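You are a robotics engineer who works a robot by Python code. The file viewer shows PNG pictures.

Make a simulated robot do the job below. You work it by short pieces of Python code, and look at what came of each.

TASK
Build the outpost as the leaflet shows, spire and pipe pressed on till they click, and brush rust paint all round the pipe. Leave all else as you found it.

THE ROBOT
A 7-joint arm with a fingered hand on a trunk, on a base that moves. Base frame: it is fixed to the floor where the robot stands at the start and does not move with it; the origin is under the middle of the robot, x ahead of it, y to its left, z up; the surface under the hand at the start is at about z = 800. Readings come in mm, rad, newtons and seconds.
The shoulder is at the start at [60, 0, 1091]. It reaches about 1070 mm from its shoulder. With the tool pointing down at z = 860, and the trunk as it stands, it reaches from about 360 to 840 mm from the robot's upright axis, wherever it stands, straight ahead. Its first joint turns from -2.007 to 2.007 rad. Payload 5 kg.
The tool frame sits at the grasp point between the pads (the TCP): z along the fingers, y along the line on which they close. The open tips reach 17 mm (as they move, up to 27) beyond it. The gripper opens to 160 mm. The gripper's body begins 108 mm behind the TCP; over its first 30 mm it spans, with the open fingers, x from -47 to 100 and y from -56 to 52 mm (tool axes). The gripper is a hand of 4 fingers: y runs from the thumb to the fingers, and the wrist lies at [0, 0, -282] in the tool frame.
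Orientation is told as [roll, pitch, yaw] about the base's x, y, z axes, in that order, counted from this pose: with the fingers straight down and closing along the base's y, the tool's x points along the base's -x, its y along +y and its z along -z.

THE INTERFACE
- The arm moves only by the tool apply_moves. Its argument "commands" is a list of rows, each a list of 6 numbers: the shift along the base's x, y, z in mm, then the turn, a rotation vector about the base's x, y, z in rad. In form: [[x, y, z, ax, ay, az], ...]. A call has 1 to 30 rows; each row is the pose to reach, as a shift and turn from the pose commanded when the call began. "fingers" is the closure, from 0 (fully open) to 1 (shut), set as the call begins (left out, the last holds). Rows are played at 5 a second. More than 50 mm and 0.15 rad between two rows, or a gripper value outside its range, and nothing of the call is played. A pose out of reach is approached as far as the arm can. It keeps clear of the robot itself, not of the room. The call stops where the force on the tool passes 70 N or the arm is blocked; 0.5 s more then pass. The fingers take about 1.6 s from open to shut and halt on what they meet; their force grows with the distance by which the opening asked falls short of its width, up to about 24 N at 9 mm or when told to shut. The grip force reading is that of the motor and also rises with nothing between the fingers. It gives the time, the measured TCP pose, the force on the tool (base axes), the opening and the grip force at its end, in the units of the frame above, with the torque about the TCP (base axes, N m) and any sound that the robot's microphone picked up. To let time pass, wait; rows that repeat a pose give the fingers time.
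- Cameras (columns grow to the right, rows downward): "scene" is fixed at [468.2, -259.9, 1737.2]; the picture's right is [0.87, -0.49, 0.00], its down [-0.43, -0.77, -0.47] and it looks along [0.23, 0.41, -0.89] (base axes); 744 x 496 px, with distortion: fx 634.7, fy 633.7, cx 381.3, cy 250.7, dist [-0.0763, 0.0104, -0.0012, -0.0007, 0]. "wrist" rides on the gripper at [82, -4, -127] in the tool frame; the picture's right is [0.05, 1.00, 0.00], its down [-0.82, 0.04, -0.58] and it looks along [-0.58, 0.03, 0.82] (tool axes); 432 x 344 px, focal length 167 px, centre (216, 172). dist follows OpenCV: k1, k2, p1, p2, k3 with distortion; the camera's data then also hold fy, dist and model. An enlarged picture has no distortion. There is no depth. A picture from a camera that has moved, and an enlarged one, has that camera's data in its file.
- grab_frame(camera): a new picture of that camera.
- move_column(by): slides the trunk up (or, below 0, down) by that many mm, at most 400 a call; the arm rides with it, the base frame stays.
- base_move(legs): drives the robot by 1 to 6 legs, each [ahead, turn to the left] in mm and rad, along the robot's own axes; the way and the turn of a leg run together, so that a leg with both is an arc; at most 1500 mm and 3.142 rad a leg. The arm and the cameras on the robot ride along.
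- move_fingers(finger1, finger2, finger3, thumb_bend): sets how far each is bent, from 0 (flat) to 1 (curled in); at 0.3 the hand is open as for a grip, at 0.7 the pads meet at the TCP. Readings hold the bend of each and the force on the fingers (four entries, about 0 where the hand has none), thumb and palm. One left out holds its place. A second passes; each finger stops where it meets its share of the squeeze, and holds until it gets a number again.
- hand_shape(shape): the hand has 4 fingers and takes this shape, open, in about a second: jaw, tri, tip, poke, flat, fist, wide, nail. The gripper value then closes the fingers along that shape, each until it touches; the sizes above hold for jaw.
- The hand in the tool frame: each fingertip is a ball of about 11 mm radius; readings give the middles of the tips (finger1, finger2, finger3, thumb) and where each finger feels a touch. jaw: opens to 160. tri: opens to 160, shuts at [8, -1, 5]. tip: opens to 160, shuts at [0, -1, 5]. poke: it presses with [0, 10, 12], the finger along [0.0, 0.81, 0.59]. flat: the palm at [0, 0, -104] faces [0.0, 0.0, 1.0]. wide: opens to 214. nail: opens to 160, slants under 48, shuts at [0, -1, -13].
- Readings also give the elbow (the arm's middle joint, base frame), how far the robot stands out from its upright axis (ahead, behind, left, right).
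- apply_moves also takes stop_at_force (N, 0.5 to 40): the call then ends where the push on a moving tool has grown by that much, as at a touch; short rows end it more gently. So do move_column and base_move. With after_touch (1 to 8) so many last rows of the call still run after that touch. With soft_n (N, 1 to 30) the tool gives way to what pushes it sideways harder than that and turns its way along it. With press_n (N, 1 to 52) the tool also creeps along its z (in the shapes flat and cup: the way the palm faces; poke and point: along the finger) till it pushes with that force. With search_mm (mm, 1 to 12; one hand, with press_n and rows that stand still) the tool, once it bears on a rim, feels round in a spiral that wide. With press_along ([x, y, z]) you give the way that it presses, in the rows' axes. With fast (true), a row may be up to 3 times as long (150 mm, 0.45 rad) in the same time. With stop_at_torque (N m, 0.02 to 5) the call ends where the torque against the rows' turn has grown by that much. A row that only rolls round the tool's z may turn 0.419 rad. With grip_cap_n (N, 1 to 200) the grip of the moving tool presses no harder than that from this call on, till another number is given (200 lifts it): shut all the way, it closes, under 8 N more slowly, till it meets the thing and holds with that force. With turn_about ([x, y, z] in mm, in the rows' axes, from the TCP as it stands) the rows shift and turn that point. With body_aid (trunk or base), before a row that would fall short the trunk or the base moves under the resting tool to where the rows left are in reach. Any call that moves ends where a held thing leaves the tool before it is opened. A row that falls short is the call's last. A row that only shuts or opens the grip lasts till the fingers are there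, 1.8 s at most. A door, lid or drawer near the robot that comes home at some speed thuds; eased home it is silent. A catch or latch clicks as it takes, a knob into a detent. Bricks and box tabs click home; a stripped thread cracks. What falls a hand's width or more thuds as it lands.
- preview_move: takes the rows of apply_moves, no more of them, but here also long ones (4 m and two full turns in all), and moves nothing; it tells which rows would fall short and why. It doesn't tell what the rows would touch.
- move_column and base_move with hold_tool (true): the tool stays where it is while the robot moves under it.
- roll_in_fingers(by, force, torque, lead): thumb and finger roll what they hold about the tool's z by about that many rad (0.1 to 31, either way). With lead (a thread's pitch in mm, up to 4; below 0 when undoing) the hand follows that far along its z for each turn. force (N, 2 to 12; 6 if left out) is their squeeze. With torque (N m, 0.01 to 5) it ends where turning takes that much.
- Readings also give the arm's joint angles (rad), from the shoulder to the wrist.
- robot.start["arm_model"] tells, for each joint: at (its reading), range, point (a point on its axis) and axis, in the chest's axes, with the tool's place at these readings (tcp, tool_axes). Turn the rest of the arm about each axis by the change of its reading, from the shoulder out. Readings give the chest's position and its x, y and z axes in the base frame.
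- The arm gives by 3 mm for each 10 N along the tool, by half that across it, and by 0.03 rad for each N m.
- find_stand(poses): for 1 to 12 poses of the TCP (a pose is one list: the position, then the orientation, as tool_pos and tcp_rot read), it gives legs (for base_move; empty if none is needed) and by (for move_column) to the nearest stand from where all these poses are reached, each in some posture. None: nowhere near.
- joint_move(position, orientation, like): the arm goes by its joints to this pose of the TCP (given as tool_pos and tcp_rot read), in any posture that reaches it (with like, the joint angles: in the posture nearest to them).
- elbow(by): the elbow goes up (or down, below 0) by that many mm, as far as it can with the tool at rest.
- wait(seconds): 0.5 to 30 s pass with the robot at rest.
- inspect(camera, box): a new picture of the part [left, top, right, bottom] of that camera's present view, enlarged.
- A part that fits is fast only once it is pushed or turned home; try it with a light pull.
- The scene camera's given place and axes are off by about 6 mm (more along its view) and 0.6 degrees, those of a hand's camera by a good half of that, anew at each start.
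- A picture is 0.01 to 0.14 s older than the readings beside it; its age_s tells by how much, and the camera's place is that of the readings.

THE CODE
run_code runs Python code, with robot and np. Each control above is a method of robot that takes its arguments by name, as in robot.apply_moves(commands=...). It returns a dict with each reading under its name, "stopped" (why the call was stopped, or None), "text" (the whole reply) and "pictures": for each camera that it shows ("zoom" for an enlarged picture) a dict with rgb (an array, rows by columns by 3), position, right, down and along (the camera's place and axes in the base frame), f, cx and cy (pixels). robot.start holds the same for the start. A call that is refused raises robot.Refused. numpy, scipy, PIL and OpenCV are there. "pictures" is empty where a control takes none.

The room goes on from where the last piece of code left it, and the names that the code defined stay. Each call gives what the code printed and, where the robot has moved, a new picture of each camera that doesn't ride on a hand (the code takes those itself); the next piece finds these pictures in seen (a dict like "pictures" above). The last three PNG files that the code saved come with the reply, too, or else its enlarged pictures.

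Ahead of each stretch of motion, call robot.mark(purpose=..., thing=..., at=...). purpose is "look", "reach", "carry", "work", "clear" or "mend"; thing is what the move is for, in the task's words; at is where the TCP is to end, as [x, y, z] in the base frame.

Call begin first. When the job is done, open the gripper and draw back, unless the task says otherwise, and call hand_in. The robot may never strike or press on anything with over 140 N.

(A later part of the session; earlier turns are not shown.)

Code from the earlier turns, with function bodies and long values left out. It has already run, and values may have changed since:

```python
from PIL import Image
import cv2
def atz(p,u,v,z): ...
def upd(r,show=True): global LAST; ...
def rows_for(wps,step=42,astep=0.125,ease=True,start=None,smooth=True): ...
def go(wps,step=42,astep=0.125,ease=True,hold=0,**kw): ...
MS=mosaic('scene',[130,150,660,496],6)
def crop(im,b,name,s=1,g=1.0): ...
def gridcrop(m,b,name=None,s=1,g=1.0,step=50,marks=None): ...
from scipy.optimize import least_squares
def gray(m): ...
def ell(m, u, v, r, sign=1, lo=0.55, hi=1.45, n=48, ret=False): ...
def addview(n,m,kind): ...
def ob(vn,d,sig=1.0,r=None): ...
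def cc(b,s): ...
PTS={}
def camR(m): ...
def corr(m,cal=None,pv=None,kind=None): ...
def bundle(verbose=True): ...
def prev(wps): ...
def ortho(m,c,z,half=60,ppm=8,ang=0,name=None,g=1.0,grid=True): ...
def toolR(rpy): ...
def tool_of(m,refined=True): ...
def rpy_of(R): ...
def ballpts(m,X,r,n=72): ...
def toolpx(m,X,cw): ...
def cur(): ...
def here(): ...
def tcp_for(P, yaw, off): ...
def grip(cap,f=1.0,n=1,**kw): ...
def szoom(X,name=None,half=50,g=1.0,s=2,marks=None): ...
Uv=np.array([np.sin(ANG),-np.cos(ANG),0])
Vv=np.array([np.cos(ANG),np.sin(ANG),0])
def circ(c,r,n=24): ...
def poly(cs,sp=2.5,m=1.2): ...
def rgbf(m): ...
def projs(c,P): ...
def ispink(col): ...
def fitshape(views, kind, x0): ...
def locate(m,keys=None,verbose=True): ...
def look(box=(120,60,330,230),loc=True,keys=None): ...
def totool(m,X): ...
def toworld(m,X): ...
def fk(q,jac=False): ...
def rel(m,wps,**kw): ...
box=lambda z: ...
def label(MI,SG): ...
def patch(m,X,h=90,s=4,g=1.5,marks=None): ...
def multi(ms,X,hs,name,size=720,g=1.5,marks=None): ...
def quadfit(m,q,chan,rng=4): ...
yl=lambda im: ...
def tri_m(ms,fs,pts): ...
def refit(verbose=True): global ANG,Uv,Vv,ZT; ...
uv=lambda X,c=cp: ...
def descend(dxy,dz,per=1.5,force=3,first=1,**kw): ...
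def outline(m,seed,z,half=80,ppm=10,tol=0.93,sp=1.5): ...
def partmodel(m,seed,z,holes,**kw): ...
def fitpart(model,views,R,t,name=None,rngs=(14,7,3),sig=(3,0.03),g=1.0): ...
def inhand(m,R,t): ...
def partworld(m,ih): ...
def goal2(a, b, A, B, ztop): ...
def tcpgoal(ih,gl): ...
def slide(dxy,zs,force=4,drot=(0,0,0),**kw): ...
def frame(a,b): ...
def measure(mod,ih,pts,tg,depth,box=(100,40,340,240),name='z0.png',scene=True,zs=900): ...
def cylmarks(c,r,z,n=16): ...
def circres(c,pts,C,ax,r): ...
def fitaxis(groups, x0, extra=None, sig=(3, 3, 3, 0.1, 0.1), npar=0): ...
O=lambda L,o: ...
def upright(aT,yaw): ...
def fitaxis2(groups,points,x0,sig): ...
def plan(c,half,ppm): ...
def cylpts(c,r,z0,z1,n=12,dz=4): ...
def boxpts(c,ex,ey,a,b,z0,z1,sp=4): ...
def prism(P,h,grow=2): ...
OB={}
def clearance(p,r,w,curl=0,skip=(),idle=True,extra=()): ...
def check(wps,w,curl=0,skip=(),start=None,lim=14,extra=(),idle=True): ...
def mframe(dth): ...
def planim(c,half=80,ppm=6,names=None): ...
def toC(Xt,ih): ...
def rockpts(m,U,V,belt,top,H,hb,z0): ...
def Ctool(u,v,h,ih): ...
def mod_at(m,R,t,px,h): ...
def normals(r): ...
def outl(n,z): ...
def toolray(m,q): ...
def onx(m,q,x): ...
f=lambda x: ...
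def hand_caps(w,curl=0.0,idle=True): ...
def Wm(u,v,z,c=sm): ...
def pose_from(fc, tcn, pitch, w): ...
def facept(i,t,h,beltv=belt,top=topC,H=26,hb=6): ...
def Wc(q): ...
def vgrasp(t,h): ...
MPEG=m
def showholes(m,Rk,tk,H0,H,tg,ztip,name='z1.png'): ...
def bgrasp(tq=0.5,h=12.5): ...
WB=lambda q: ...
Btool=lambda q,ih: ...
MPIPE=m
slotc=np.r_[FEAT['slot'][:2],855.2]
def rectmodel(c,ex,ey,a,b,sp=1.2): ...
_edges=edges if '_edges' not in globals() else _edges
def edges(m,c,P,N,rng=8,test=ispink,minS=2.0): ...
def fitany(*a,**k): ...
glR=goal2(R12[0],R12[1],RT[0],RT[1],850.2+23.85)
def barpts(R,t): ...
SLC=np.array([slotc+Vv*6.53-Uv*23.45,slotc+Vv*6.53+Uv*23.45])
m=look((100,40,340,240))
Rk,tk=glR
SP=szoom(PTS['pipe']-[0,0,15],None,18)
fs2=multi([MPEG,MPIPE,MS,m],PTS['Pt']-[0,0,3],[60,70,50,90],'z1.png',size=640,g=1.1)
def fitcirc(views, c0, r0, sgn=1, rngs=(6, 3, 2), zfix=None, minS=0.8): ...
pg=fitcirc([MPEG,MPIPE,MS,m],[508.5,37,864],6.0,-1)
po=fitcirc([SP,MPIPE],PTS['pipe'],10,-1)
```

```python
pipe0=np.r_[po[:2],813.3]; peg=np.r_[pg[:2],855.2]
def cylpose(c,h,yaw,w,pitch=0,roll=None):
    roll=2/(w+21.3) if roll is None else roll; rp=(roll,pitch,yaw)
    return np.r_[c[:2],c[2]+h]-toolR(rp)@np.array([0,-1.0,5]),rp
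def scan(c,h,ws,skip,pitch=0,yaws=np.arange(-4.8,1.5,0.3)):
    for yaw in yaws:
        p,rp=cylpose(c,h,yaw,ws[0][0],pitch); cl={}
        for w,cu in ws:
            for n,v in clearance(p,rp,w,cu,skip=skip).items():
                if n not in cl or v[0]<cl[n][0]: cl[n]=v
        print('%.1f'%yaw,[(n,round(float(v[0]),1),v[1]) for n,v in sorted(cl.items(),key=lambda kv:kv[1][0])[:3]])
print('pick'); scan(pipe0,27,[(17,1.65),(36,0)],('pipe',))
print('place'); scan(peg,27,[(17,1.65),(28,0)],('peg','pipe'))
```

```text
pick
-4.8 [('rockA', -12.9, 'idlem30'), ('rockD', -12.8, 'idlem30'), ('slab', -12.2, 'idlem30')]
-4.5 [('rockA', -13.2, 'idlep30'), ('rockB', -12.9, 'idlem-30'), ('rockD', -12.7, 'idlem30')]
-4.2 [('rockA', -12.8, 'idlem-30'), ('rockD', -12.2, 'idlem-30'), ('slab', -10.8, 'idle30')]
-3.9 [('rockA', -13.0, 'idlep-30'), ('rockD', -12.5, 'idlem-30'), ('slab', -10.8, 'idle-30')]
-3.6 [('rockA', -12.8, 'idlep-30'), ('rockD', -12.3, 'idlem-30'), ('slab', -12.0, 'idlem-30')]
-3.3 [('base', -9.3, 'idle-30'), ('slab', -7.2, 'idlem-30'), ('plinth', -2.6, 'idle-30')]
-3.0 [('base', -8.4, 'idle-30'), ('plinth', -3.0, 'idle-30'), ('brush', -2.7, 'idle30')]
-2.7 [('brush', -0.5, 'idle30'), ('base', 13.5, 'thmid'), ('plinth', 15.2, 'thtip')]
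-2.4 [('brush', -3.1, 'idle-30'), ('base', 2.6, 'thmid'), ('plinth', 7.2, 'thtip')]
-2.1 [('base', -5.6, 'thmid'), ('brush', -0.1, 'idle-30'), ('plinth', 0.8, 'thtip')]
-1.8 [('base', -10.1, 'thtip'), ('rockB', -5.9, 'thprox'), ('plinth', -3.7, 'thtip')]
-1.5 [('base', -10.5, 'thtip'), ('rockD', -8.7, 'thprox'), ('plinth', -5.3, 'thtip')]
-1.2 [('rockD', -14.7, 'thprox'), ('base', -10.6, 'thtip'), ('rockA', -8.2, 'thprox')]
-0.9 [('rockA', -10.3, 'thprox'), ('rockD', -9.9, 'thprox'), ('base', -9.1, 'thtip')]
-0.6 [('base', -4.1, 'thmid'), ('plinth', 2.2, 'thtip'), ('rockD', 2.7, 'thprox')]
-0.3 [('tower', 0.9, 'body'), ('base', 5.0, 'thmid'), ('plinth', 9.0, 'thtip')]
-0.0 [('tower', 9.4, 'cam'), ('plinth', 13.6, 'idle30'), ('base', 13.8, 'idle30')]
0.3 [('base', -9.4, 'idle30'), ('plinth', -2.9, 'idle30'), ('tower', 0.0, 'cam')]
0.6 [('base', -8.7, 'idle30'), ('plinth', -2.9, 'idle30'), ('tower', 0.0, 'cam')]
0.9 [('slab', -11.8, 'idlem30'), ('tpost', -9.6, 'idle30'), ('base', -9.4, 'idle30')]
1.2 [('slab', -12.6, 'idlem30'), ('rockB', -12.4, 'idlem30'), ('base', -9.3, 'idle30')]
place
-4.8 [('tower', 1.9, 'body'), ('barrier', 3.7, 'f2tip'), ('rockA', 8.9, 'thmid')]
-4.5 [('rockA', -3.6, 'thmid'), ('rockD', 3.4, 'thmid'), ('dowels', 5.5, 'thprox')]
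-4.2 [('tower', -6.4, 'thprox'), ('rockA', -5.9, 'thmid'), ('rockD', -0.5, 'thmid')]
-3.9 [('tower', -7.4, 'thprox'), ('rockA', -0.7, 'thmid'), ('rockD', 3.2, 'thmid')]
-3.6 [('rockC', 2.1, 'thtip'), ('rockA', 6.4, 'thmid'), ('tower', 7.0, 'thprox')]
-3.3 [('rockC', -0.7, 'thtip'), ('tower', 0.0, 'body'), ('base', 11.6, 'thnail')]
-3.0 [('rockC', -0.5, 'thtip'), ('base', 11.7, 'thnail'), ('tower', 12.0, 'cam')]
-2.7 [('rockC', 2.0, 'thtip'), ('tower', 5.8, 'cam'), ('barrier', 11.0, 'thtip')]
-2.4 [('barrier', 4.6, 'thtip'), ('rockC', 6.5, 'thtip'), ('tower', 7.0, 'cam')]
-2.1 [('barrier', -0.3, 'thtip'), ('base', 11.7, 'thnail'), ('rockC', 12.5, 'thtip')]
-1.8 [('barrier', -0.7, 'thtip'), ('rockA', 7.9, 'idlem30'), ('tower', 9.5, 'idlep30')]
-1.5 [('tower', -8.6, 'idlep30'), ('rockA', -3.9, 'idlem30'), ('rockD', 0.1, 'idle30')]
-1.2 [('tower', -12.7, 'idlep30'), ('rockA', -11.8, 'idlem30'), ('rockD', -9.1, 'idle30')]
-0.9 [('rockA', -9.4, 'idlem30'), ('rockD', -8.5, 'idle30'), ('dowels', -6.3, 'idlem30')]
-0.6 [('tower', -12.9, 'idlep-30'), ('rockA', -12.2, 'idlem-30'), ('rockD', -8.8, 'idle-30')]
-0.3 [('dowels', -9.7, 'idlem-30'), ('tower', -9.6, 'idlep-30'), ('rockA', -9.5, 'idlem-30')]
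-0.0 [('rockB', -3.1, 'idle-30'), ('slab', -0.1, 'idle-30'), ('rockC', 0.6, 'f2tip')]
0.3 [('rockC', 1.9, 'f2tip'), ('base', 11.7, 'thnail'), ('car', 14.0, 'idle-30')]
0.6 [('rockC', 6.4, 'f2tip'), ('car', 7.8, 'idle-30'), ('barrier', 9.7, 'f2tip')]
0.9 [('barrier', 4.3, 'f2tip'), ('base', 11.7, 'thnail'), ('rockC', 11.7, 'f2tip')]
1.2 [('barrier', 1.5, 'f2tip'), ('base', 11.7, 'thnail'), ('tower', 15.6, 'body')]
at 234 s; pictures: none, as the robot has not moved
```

```python
print('pick'); scan(pipe0,29,[(17,1.65),(36,0)],('pipe',),0.12,np.arange(-2.95,-2.5,0.07))
print('place'); scan(peg,29,[(17,1.65),(28,0)],('peg','pipe'),0.12,np.arange(-2.65,-2.25,0.07))
Sb=szoom([700,20,830],'z0.png',55,1.1,1.5)
```

```text
pick
-3.0 [('base', -5.5, 'idle-30'), ('plinth', -2.7, 'idle-30'), ('brush', 1.7, 'idle30')]
-2.9 [('base', 1.1, 'idle-30'), ('brush', 1.7, 'idle30'), ('plinth', 2.6, 'idle-30')]
-2.8 [('brush', 2.1, 'idle30'), ('base', 7.9, 'idle-30'), ('plinth', 8.9, 'idle-30')]
-2.7 [('brush', 4.0, 'idle30'), ('tower', 12.0, 'body'), ('base', 13.2, 'thmid')]
-2.7 [('brush', 5.4, 'idle30'), ('base', 10.5, 'thmid'), ('tower', 12.7, 'body')]
-2.6 [('brush', 2.6, 'idle-30'), ('base', 7.9, 'thmid'), ('plinth', 12.8, 'thtip')]
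-2.5 [('brush', -2.2, 'idle-30'), ('base', 5.5, 'thmid'), ('plinth', 11.0, 'thtip')]
place
-2.6 [('rockC', 3.6, 'thtip'), ('barrier', 10.7, 'thtip'), ('base', 13.4, 'thnail')]
-2.6 [('rockC', 4.5, 'thtip'), ('barrier', 9.2, 'thtip'), ('base', 13.3, 'thnail')]
-2.5 [('rockC', 5.5, 'thtip'), ('barrier', 7.7, 'thtip'), ('base', 13.3, 'thnail')]
-2.4 [('barrier', 6.3, 'thtip'), ('rockC', 6.6, 'thtip'), ('base', 13.3, 'thnail')]
-2.4 [('barrier', 5.1, 'thtip'), ('rockC', 7.9, 'thtip'), ('base', 13.2, 'thnail')]
-2.3 [('barrier', 3.9, 'thtip'), ('rockC', 9.0, 'thnail'), ('base', 13.2, 'thnail')]
at 234 s; pictures: z0.png
```

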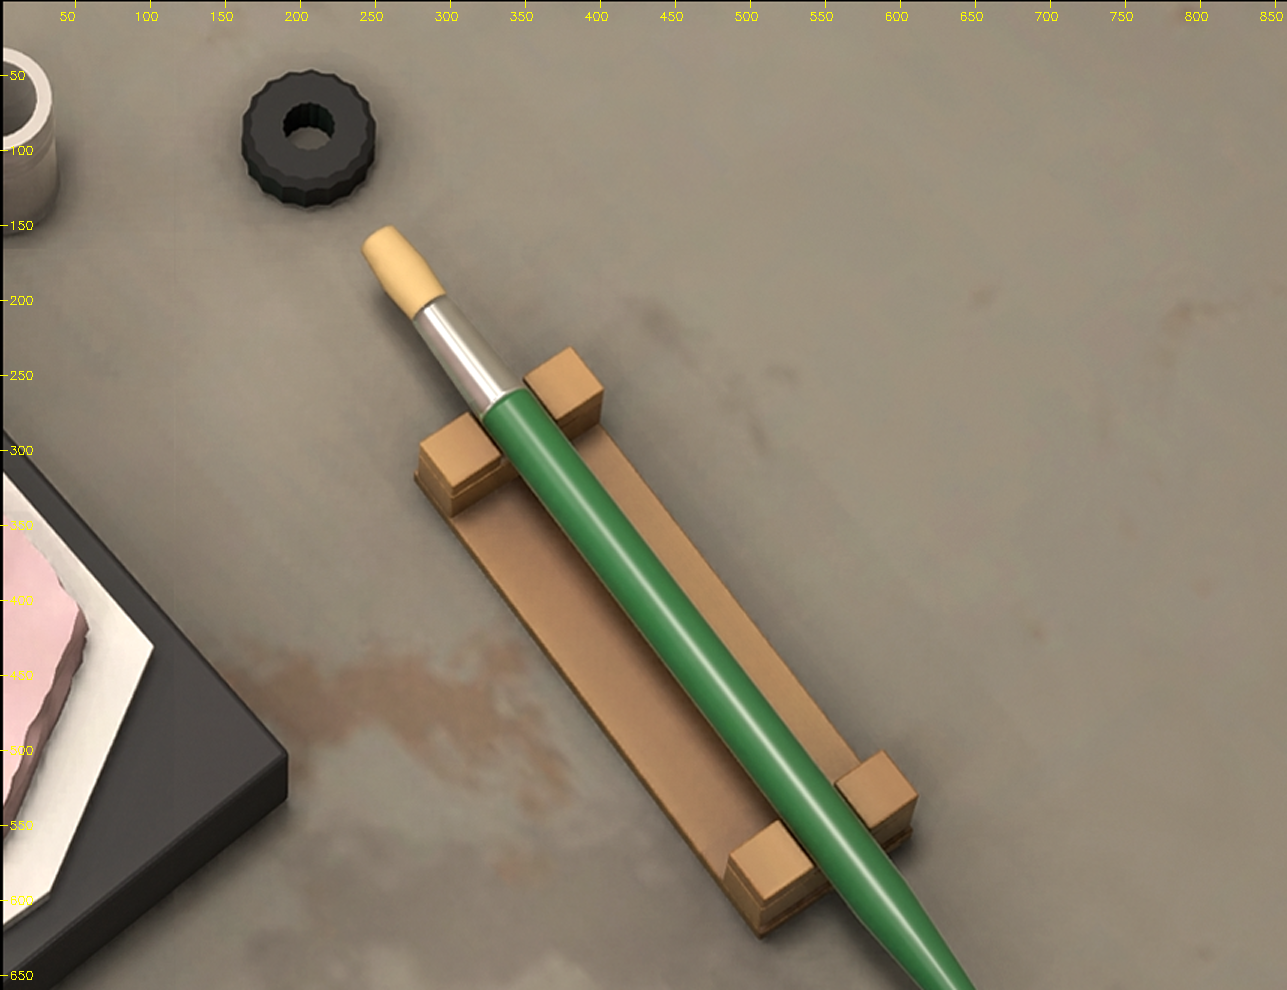

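```python
gP,rpP=cylpose(pipe0,29,-2.68,17,0.12); p0,r0=cur()
wps=[(p0+[0,-2,25],r0),((475,25,935),r0),((545,-30,945),(0.04,0.18,-2.85)),((650,5,935),rpP),((662,95,905),rpP),(gP+[3,-2,30],rpP),(gP+[0,0,16],rpP)]
check(wps[:1],50,0,lim=20); check(wps[1:],40,0,lim=25,start=(wps[0][0],r0)); t_=prev(wps+[(gP,rpP)]); print(t_,len(rows_for(wps,34,0.1)))
```

```text
clear: {'barrier': (2.2, 'f2tip', [468, 71, 886]), 'car': (6.6, 'thnail', [468, 71, 886]), 'base': (10.3, 'thnail', [468, 71, 886]), 'rockC': (19.6, 'thtip', [468, 71, 886])}
clear: {'pipe': (11.2, 'thtip', [643, 132, 863]), 'tower': (14.5, 'body', [643, 132, 863]), 'barrier': (14.8, 'thnail', [469, 63, 909]), 'base': (16.0, 'thtip', [643, 132, 863]), 'plinth': (21.6, 'thtip', [643, 132, 863])}
every row is in reach 14
at 234 s; pictures: scene
```

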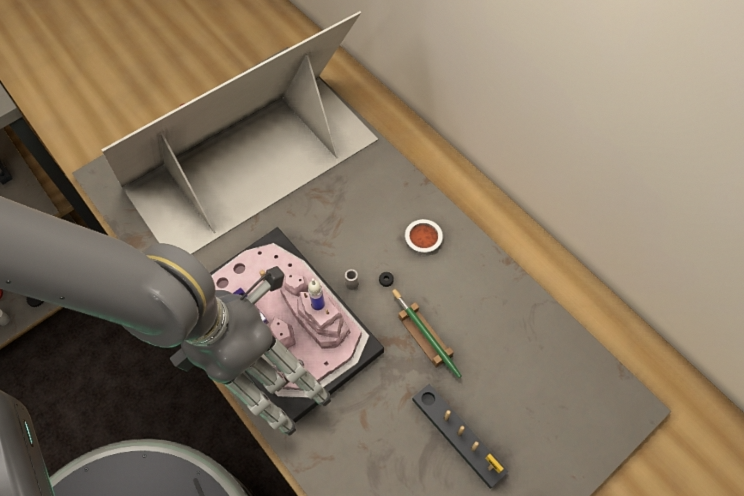

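```python
check(wps[1:],50,0,lim=20,start=(wps[0][0],r0))
robot.mark(purpose='reach',thing='pipe',at=[float(x) for x in gP])
rows=[[0,-0.7,7,0,0,0]]+rows_for(wps,34,0.1); rows.append(rows[-1])
r=upd(robot.apply_moves(commands=rows))
MN2=look((100,40,340,260))
Po,No=circ(np.r_[pipe0[:2],847.1],9.98,48); Pi,Ni=circ(np.r_[pipe0[:2],847.1],7.4,40); modP=(np.vstack([Po,Pi]),np.vstack([-No,Ni]))
x=fitcirc([MN2],np.r_[pipe0[:2],847.1],9.98,-1,rngs=(14,6,3),zfix=847.1)
gridcrop(MN2,[300,300,1150,900],'z1.png',1.4,1.3,marks=projs(corr(MN2),np.array(cylmarks(x,x[3],x[2]))))
print(totool(MN2,np.r_[x[:2],813.3+29]))
```

```text
clear: {'tower': (14.5, 'body', [643, 132, 863]), 'base': (14.7, 'thtip', [643, 132, 863]), 'pipe': (15.7, 'thtip', [643, 132, 863]), 'barrier': (16.1, 'thnail', [469, 63, 909])}
t 237.5 pos [640.5, 133.9, 861.8] rot [0.048, 0.123, -2.688] F [-1.0, -0.4, -0.1] w 50.6 ff [0.0, 0.1, 0.1, 0.1, 0.1, 0.0] stop None
    ["joints allow a turn about the tool's z of: [3.316, -4.712]"]
locate n 2 med 0.09 pv [ 0.  -0.4  0. ] [-0.5 -0.   0.7]
circle [643.52, 133.21, 847.1, 10.0] n [48] med 0.00
[ 0.5 -0.2 20.4]
at 238 s; pictures: scene, z1.png
```

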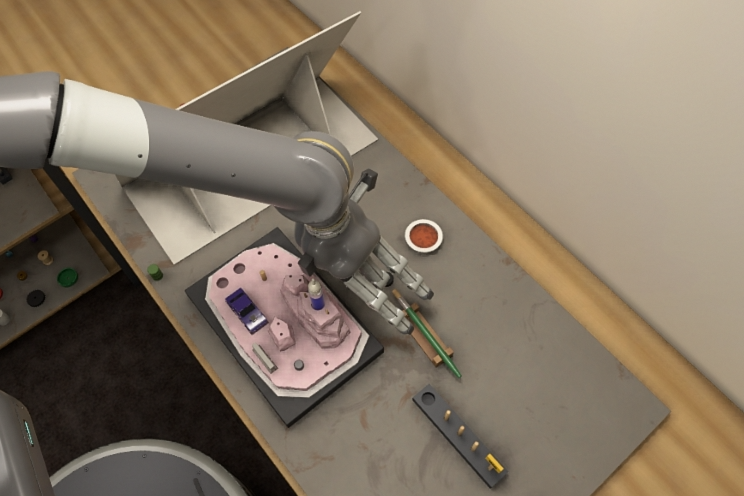

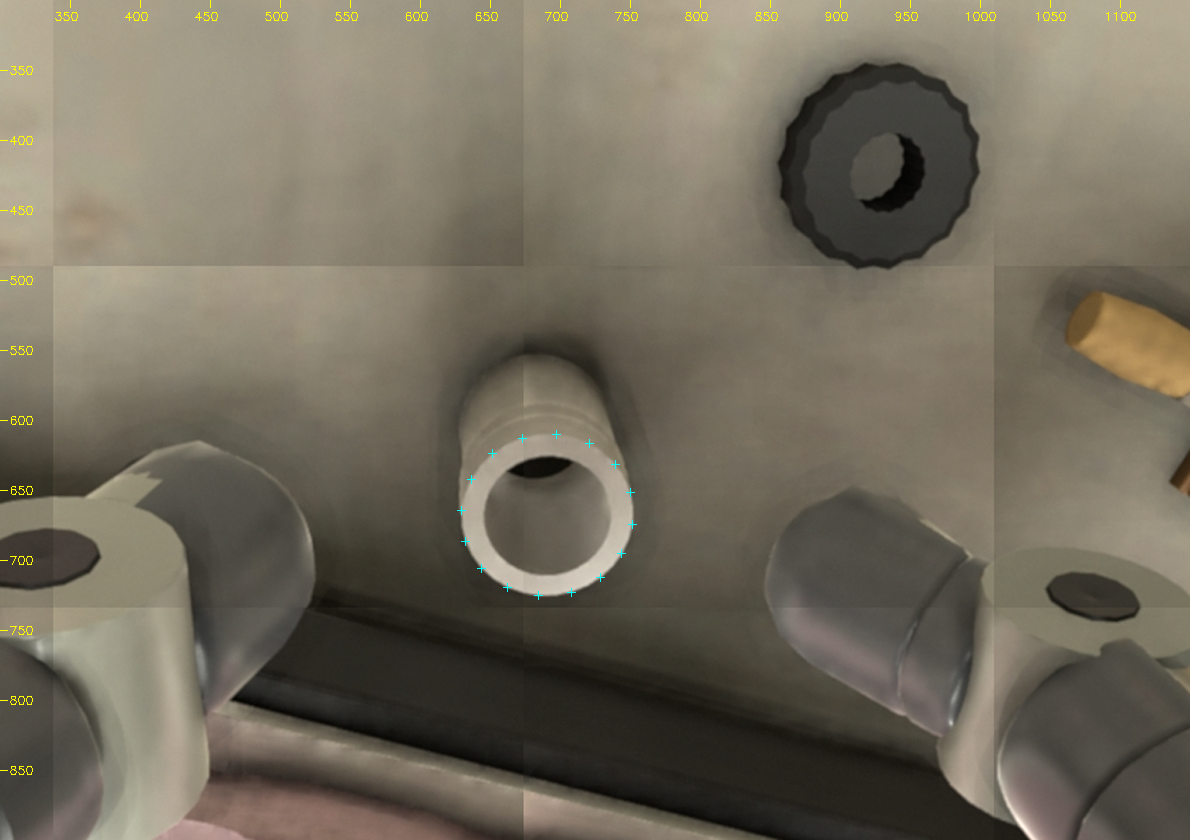

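```python
MTY=MN2
def toolmove(m,dt,ks=((.4,.3),(.8,.65),(.8,.9),(.8,1),(.8,1)),**kw):
    p,Rt=tool_of(m); d=Rt@np.array(dt,float); print('move',d)
    return upd(robot.apply_moves(commands=[[float(d[0]*k),float(d[1]*k),float(d[2]*q),0,0,0] for k,q in ks],**kw))
r=toolmove(MN2,[0.5,0.8,15.4],fingers=1-32/160)
MR=look((100,40,340,260),loc=False)
x=fitcirc([MR],np.r_[pipe0[:2],847.1],9.98,-1,rngs=(14,6,3),zfix=847.1)
print(totool(MR,np.r_[x[:2],813.3+29]),r['fingertips'])
gridcrop(MR,[300,400,1150,1000],'z1.png',1.3,1.3,marks=projs(corr(MR),np.array(cylmarks(x,x[3],x[2]))));
```

```text
move [  2.8  -0.3 -15.2]
t 238.7 pos [646.2, 130.5, 847.6] rot [0.048, 0.123, -2.688] F [1.0, -0.1, 0.1] w 33.2 ff [0.1, 0.0, 0.0, 0.0, 0.0, 0.0] stop None
    ["joints allow a turn about the tool's z of: [3.142, -4.712]"]
circle [643.7, 132.59, 847.1, 10.0] n [48] med 0.00
[-1.6 -2.7  5.2] [[29.9, 123.4, -13.5], [-0.6, 25.2, 5.5], [-30.2, 124.1, -13.5], [-0.3, -28.7, 3.3]]
at 239 s; pictures: scene, z1.png
```

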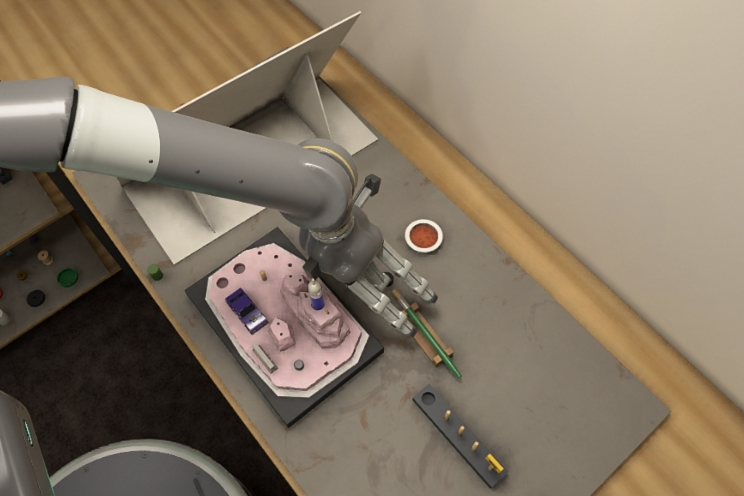

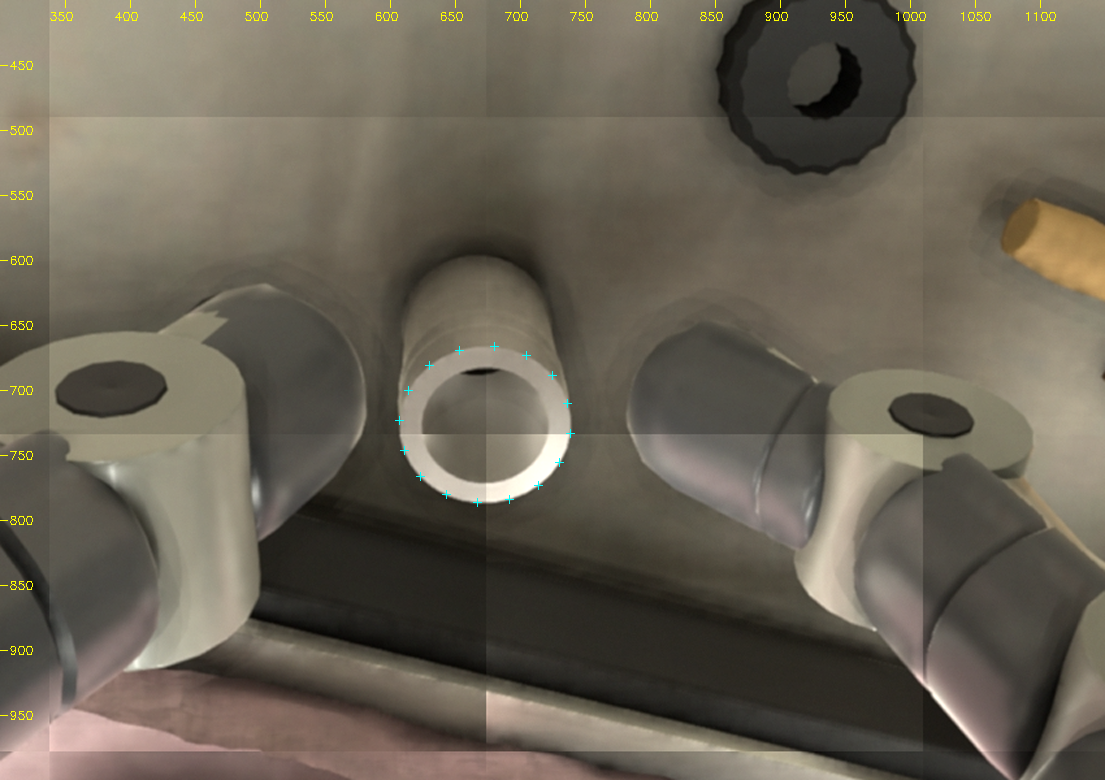

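```python
r=toolmove(MR,[-1.6,-1.45,0],ks=((.62,0),(.62,0)))
MR=look((100,40,340,260),loc=False)
x=fitcirc([MR],np.r_[pipe0[:2],847.1],9.98,-1,rngs=(14,6,3),zfix=847.1)
print(totool(MR,np.r_[x[:2],813.3+29]),r['fingertips'])
gridcrop(MR,[450,550,900,850],'z1.png',2,1.3,marks=projs(corr(MR),np.array(cylmarks(x,x[3],x[2]))));
```

```text
move [-2.1  0.6 -0.3]
t 239.3 pos [643.7, 133.6, 846.7] rot [0.048, 0.123, -2.688] F [0.2, -0.3, 0.0] w 32.0 ff [0.0, 0.0, 0.1, 0.1, 0.1, 0.0] stop None
    ["joints allow a turn about the tool's z of: [3.142, -4.712]"]
circle [642.93, 134.04, 847.1, 9.96] n [48] med 0.01
[ 0.1 -1.7  4.3] [[29.5, 124.5, -14.7], [-0.2, 27.2, 7.1], [-30.0, 125.1, -14.6], [-0.3, -28.7, 3.3]]
at 239 s; pictures: scene, z1.png
```

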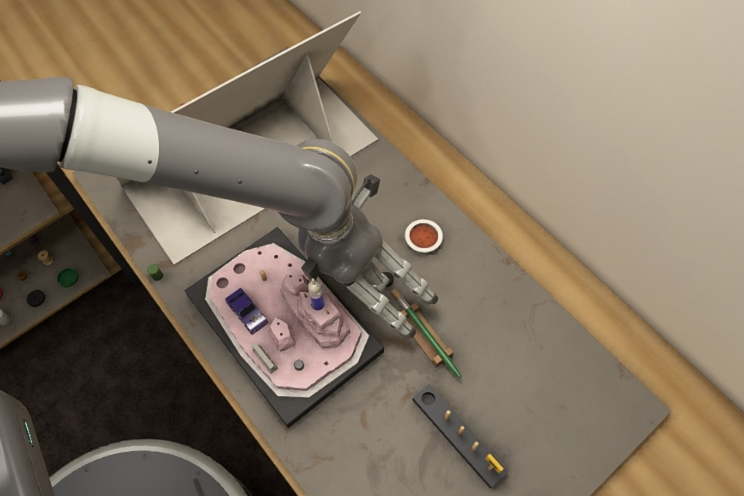

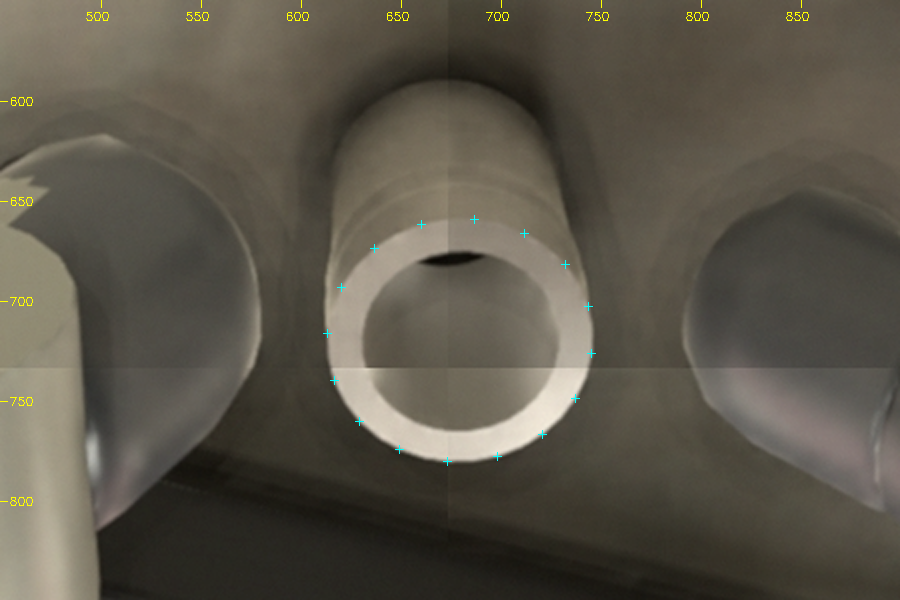

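```python
r=grip(6,1.0,2); normals(r)
MR3=look((100,40,340,260),loc=False)
def fitcyl(views,base,ax,groups,rngs=(8,4,2),sig=(3,3,1.0,0.1,0.1),name=None,minS=0.6,g=1.4,s=4):
    # groups: (height, radius, sign, mode) ; mode 'all' | 'near' (arc towards the camera) ; sign +1 brighter outside, -1 brighter inside, 0 either
    x=np.r_[base,ax[:2]/ax[2]].astype(float); x0=x.copy()
    def ring(x,h,r,n=48):
        a=np.array([x[3],x[4],1.]); a/=np.linalg.norm(a); e1=np.cross(a,[0,1.,0]); e1/=np.linalg.norm(e1); e2=np.cross(a,e1); t=np.linspace(0,2*np.pi,n,endpoint=False)
        N=np.outer(np.cos(t),e1)+np.outer(np.sin(t),e2); return x[:3]+a*h+r*N,N,a
    for rng in rngs:
        E=[]
        for v in views:
            c=corr(v)
            for h,r_,sg,mode in groups:
                P,N,a=ring(x,h,r_); d=c['position']-P; d/=np.linalg.norm(d,axis=1)[:,None]; dh=d-np.outer(d@a,a); dh/=np.linalg.norm(dh,axis=1)[:,None]
                keep=np.ones(len(P),bool) if mode=='all' else ((N*dh).sum(1)>0.3 if mode=='near' else (N*dh).sum(1)<-0.3)
                best=None
                for s_ in([sg] if sg else[1,-1]):
                    e,n,ok=_edges(v,c,P,N*s_,rng,None,minS); ok&=keep
                    if best is None or ok.sum()>best[1].sum(): best=(e,ok)
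                E.append((c,best[0][best[1]],h,r_))
        def f(x):
            a=ring(x,0,1,4)[2]; return np.concatenate([circres(c,e,x[:3]+a*h,a,r_)/0.1 for c,e,h,r_ in E if len(e)])
        s_=least_squares(lambda x:np.r_[(lambda r:np.sign(r)*np.sqrt(np.log1p(r*r/(rng/2)**2))*(rng/2))(f(x)),(x-x0)/np.array(sig)],x,x_scale=[1,1,1,.02,.02]); x=s_.x
    a=ring(x,0,1,4)[2]; print('cyl base',np.round(x[:3],2).tolist(),'tilt',x[3:]*1000,'n',[len(e[1]) for e in E],'med %.2f'%(0.1*np.median(np.abs(f(x)))))
    if name:
        ims=[]
        for v in views:
            q=np.vstack([projs(corr(v),ring(x,h,r_)[0]) for h,r_,_,_ in groups]); lo=np.maximum(q.min(0)-35,0).astype(int); hi=(q.max(0)+35).astype(int); sc=min(6,800/(hi-lo).max())
            im=gridcrop(v,[*lo,*hi],None,sc,g).copy()
            for u,w in q: cv2.circle(im,(int(round((u-lo[0]+.5)*sc-.5)),int(round((w-lo[1]+.5)*sc-.5))),1,(0,255,255),-1)
            ims.append(im)
        H=max(i.shape[0] for i in ims); Image.fromarray(np.hstack([np.pad(i,((0,H-i.shape[0]),(0,0),(0,0))) for i in ims])).save(name)
    return x[:3],a
GP=[(33.8,9.98,-1,'all'),(33.8,7.4,1,'all'),(0,9.98,-1,'near'),(0,7.4,1,'far')]
b,a=fitcyl([MR3],np.r_[x[:2],813.3],np.array([0,0,1.]),GP,rngs=(10,5,2),name='z0.png')
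```

```text
t 241.0 pos [643.8, 133.7, 846.8] rot [0.048, 0.123, -2.688] F [0.6, 0.2, -0.7] w 14.9 ff [0.0, 6.1, 0.1, 0.0, 6.1, 0.1] stop None
    ['mean force: [-0.12, 0.12, -0.09]', 'touch: [-, [-0.4, 9.2, 5.7], -, [1.4, -10.6, 5.0]]', "joints allow a turn about the tool's z of: [3.142, -4.712]"]
   grip 5.8 [[29.8, 107.6, -2.2], [0.0, 17.9, 5.7], [-30.2, 108.6, -2.1], [0.1, -21.6, 3.8]] [0.15, 0.67, 0.16, 0.66]
  tip 1 len 8.7 side -3 down 0
  tip 3 len 11.1 side 7 down 6
cyl base [643.21, 133.75, 813.73] tilt [-5.8  3.3] n [43, 47, 17, 9] med 0.04
at 241 s; pictures: scene, z0.png
```

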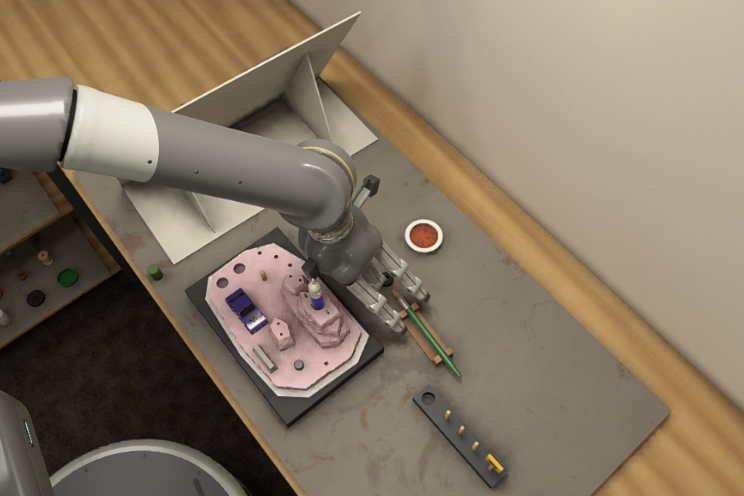

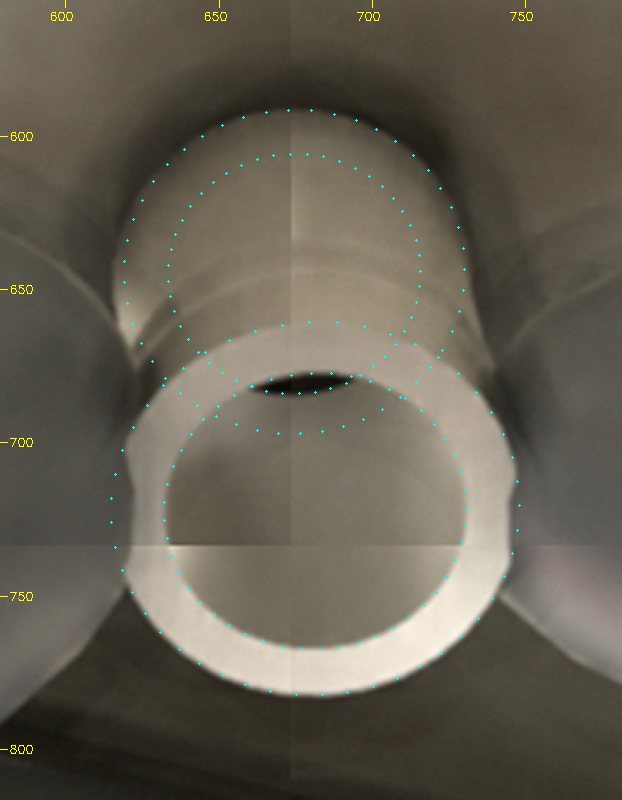

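```python
bT=totool(MR3,b); aT=tool_of(MR3)[1].T@a
def cylgoal(bT,aT,yaw,B):
    rp=upright(aT,yaw); return np.array(B)-toolR(rp)@bT,rp
pP,rq=cylgoal(bT,aT,-2.44,peg); print(pP,rq)
exP=[('pipe',bT+aT*8,bT+aT*26,10.5)]
p0,r0=cur(); e0=r0.as_euler('xyz')
wps=[(p0+[2,-1,25],e0),((660,90,910),e0),((652,0,935),(e0[0],e0[1],-2.6)),((560,-25,935),rq),(pP+[0,-22,32],rq),(pP+[0,-3,20],rq),(pP+[0,0,14],rq)]
check(wps,15,1.65,skip=('pipe',),extra=exP,lim=22); t_=prev(wps+[(pP,rq)]); print(t_,len(rows_for(wps,30,0.1)))
```

```text
[508.8  36.1 888.2] (np.float64(0.04264889675572476), np.float64(0.12044593932100153), -2.44)
clear: {'peg': (4.1, 'pipe', [509, 36, 902]), 'base': (11.6, 'pipe', [509, 36, 902]), 'brush': (11.7, 'idle30', [644, 132, 855]), 'tower': (13.5, 'body', [644, 132, 855]), 'rockC': (17.2, 'thtip', [509, 36, 902]), 'barrier': (17.6, 'thnail', [509, 36, 902]), 'plinth': (20.9, 'thtip', [644, 132, 855])}
every row is in reach 14
at 241 s; pictures: scene
```

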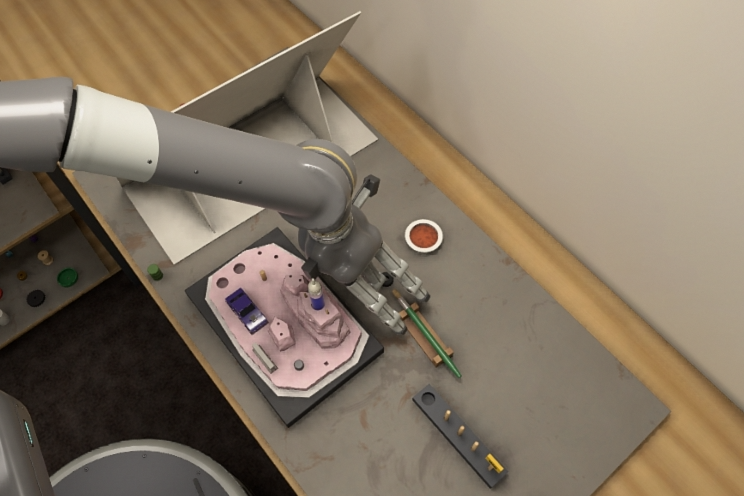

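```python
robot.mark(purpose='carry',thing='pipe',at=[float(x) for x in pP])
r=go(wps,step=30,astep=0.1,hold=1); normals(r)
m=look((100,40,340,240)); S=szoom(peg+[0,0,25],None,20)
GP2=[(33.8,9.98,-1,'all'),(33.8,7.4,1,'all'),(0,9.98,0,'near')]
b,a=fitcyl([m,S],toworld(m,bT),tool_of(m)[1]@aT,GP2,rngs=(6,3,2),name='z0.png'); print(b-peg)
gridcrop(m,[0,0,9999,9999],'z1.png',0.9,1.1);
```

```text
t 244.3 pos [506.7, 35.5, 900.8] rot [0.042, 0.113, -2.44] F [0.3, 0.5, 0.8] w 14.9 ff [0.1, 6.0, 0.0, 0.1, 6.1, 0.0] stop None
    ['touch: [-, [-1.5, 9.2, 5.9], -, [0.9, -11.3, 4.7]]', "joints allow a turn about the tool's z of: [4.189, -3.665]"]
  tip 1 len 8.8 side -10 down 1
  tip 3 len 10.4 side 4 down 5
locate n 44 med 0.49 pv [ 0.1 -1.8  0.5] [-0.3 -0.2 -1.2]
cyl base [506.34, 35.29, 868.52] tilt [2.1 3.3] n [30, 47, 17, 1, 17, 16] med 0.03
[-2.1 -2.1 13.3]
at 244 s; pictures: scene, z0.png, z1.png
```

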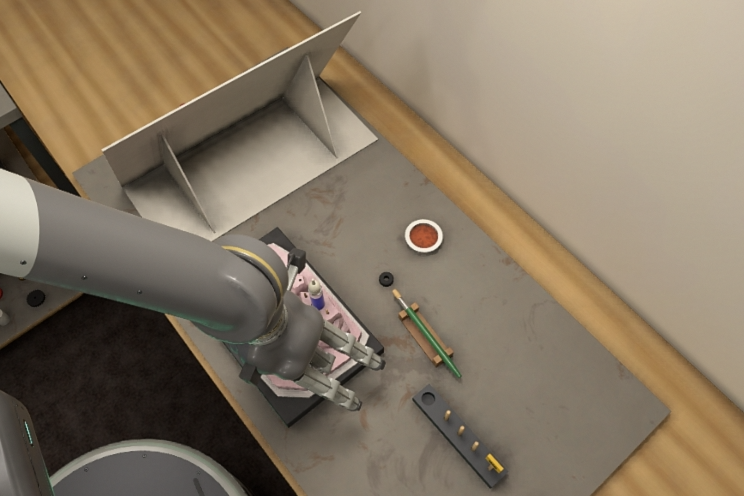

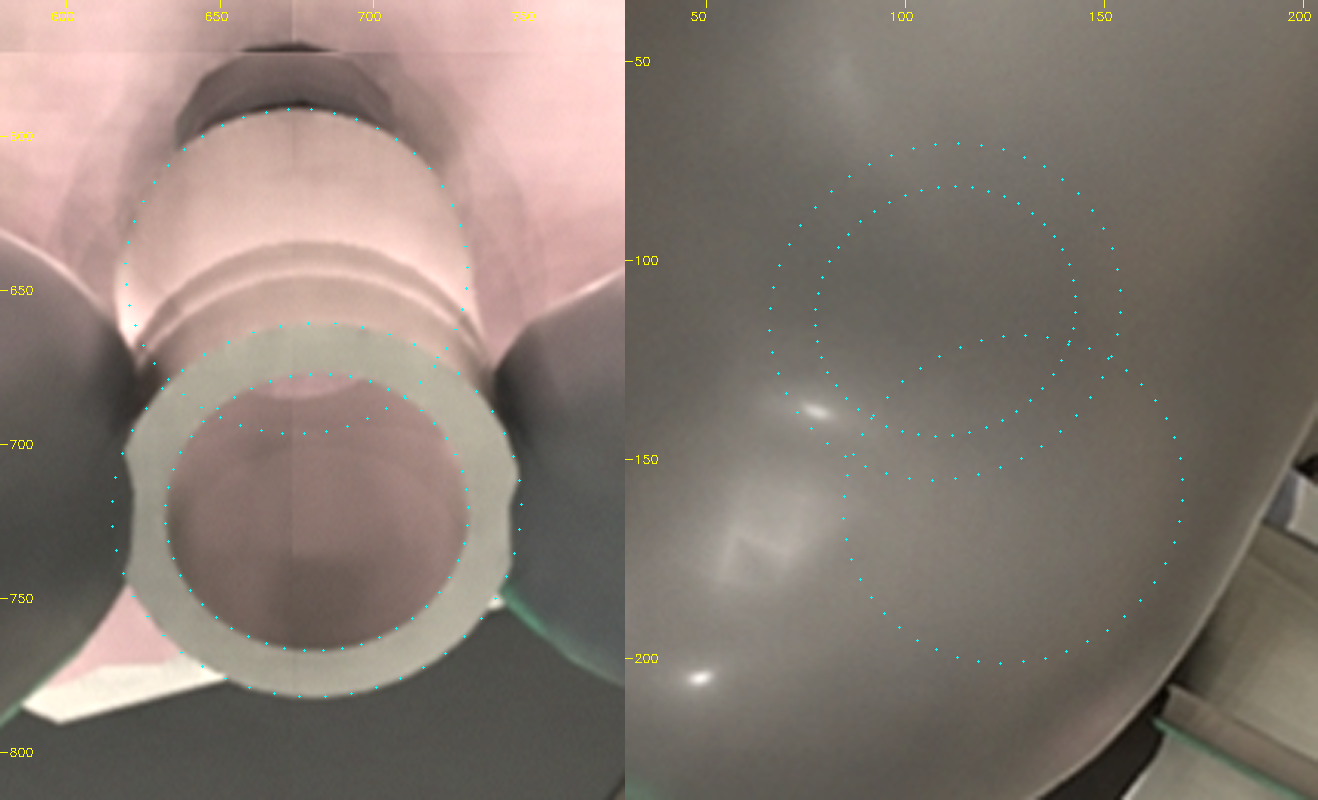

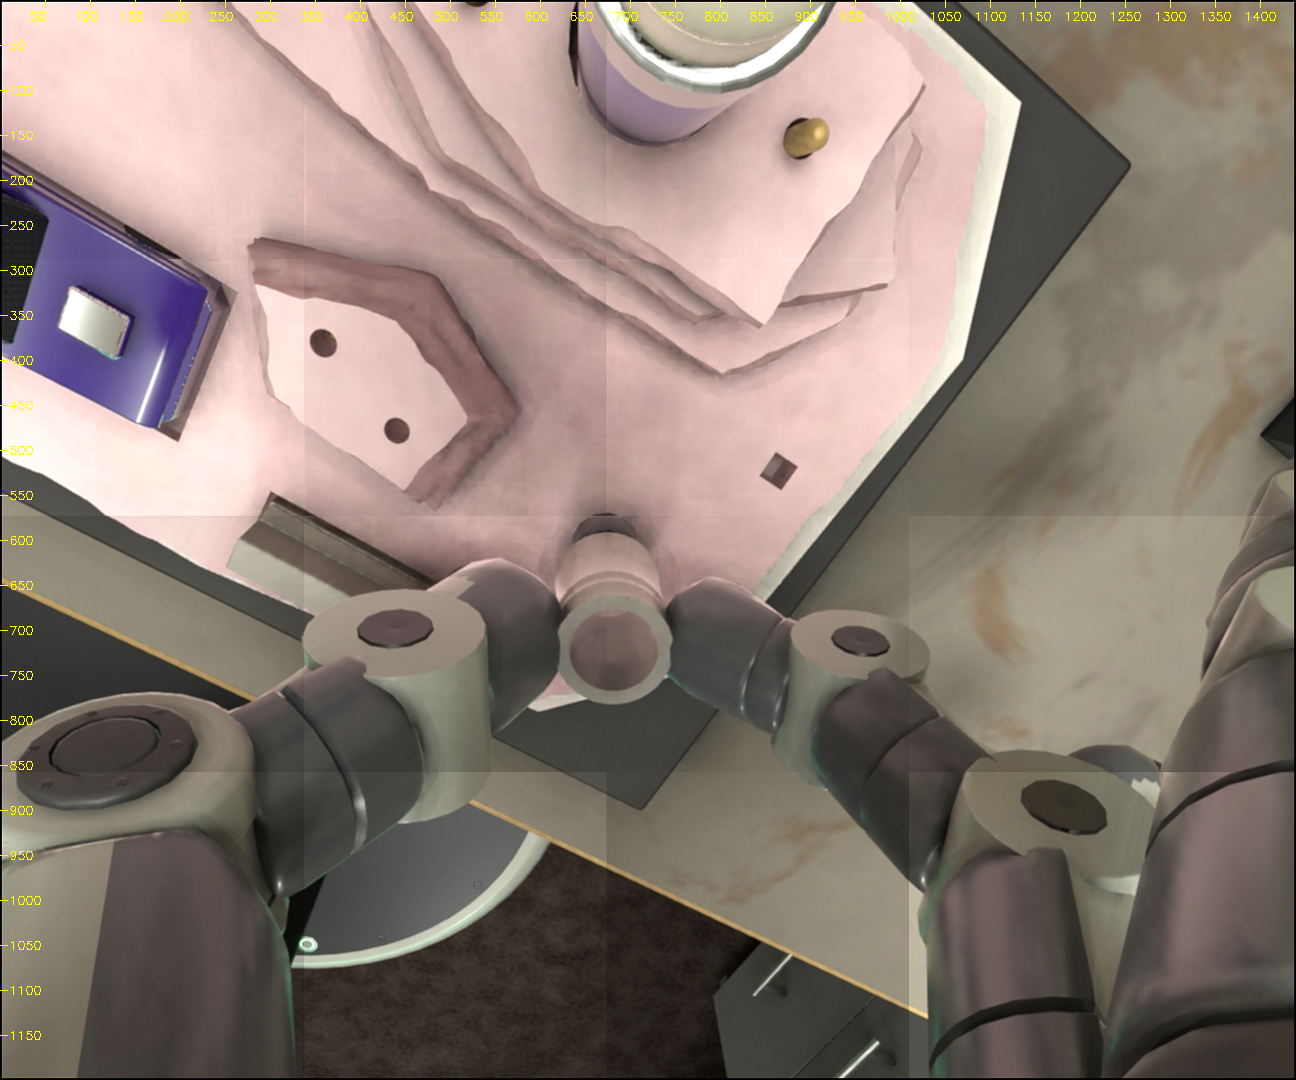

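```python
MSQ=m
b,a=fitcyl([m],toworld(m,bT),tool_of(m)[1]@aT,GP2,rngs=(4,2)); print(b-peg)
e_=(b-peg)[:2]
r=upd(robot.apply_moves(commands=[[-e_[0]*k,-e_[1]*k,-z,0,0,0] for k,z in((.4,1),(.7,2),(.7,2),(.7,2))],fingers=1.0,grip_cap_n=14)); normals(r); print(r['fingertips'])
def pipelook():
    m=look((100,40,340,240))
    b,a=fitcyl([m],toworld(m,bT),tool_of(m)[1]@aT,GP2,rngs=(8,4,2),sig=(3,3,0.5,0.1,0.1)); print('err',b-peg)
    mk=np.array(cylmarks(peg,7.15,855.2,24)+cylmarks(b,9.98,b[2],24))
    gridcrop(m,[590,540,780,800],'z0.png',4,1.2,marks=projs(corr(m),mk)); return m,b,a
m,b,a=pipelook()
```

```text
cyl base [506.34, 35.42, 868.77] tilt [4.6 1.8] n [30, 47, 17] med 0.02
[-2.1 -2.  13.6]
t 245.2 pos [508.9, 36.5, 899.4] rot [0.042, 0.113, -2.44] F [-0.4, 0.1, -0.2] w 14.1 ff [0.0, 12.4, 0.0, 0.0, 12.4, 0.0] stop None
    ['mean force: [0.44, 0.17, -0.55]', 'touch: [-, [-0.9, 9.1, 6.1], -, [1.1, -11.1, 4.9]]', "joints allow a turn about the tool's z of: [4.189, -3.665]"]
  tip 1 len 8.9 side -6 down 3
  tip 3 len 8.6 side 6 down 5
[[30.4, 103.6, 0.9], [0.0, 17.9, 5.7], [-30.3, 94.4, 4.0], [0.2, -19.6, 4.1]]
locate n 43 med 0.48 pv [ 0.1 -0.4 -0.1] [-0.1 -0.4  0.4]
cyl base [509.1, 36.94, 868.18] tilt [ 8.7 -4. ] n [21, 48, 17] med 0.02
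err [ 0.7 -0.5 13. ]
at 245 s; pictures: scene, z0.png
```

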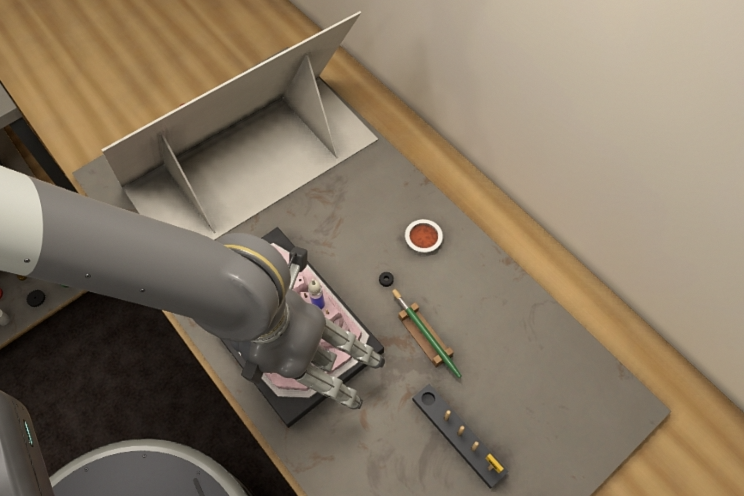

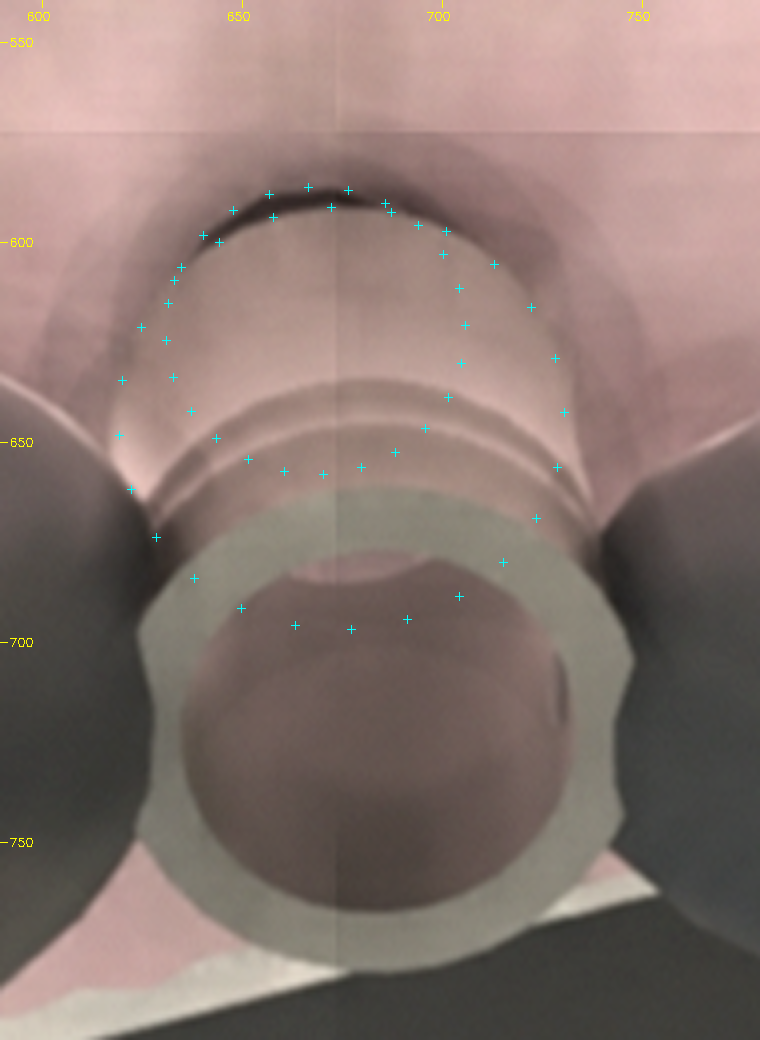

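```python
bT=totool(m,b); aT=tool_of(m)[1].T@a
robot.mark(purpose='work',thing='pipe',at=[508.8,36.1,888])
r=slide((-0.45,0.35),[1,2,3,4,5,6,7,8,9,10,11,12,13,13],force=4); print(r['text'].split('\n')[-1])
m,b,a=pipelook()
```

```text
t 247.2 pos [511.8, 37.7, 895.2] rot [0.042, 0.113, -2.44] F [0.4, 0.8, 1.6] w 14.4 ff [0.1, 13.8, 0.0, 0.0, 13.6, 0.0] stop stopped in row 7: the force on the tool changed by as much as was asked; the commanded pose now lies on the row's line, as far along as the tool got
    ['touch: [-, [-0.8, 8.9, 6.0], -, [1.0, -9.3, 4.9]]', "joints allow a turn about the tool's z of: [4.189, -4.363]", "stopped in row 7: the force on the tool changed by as much as was asked; the commanded pose now lies on the row's line, as far along as the tool got"]
stopped in row 7: the force on the tool changed by as much as was asked; the commanded pose now lies on the row's line, as far along as the tool got
locate n 44 med 0.44 pv [ 0.5 -0.9  1.8] [-0.4 -2.6 -1.2]
cyl base [510.58, 37.63, 864.79] tilt [23.1 -8.3] n [16, 48, 16] med 0.02
err [2.2 0.2 9.6]
at 247 s; pictures: scene, z0.png
```

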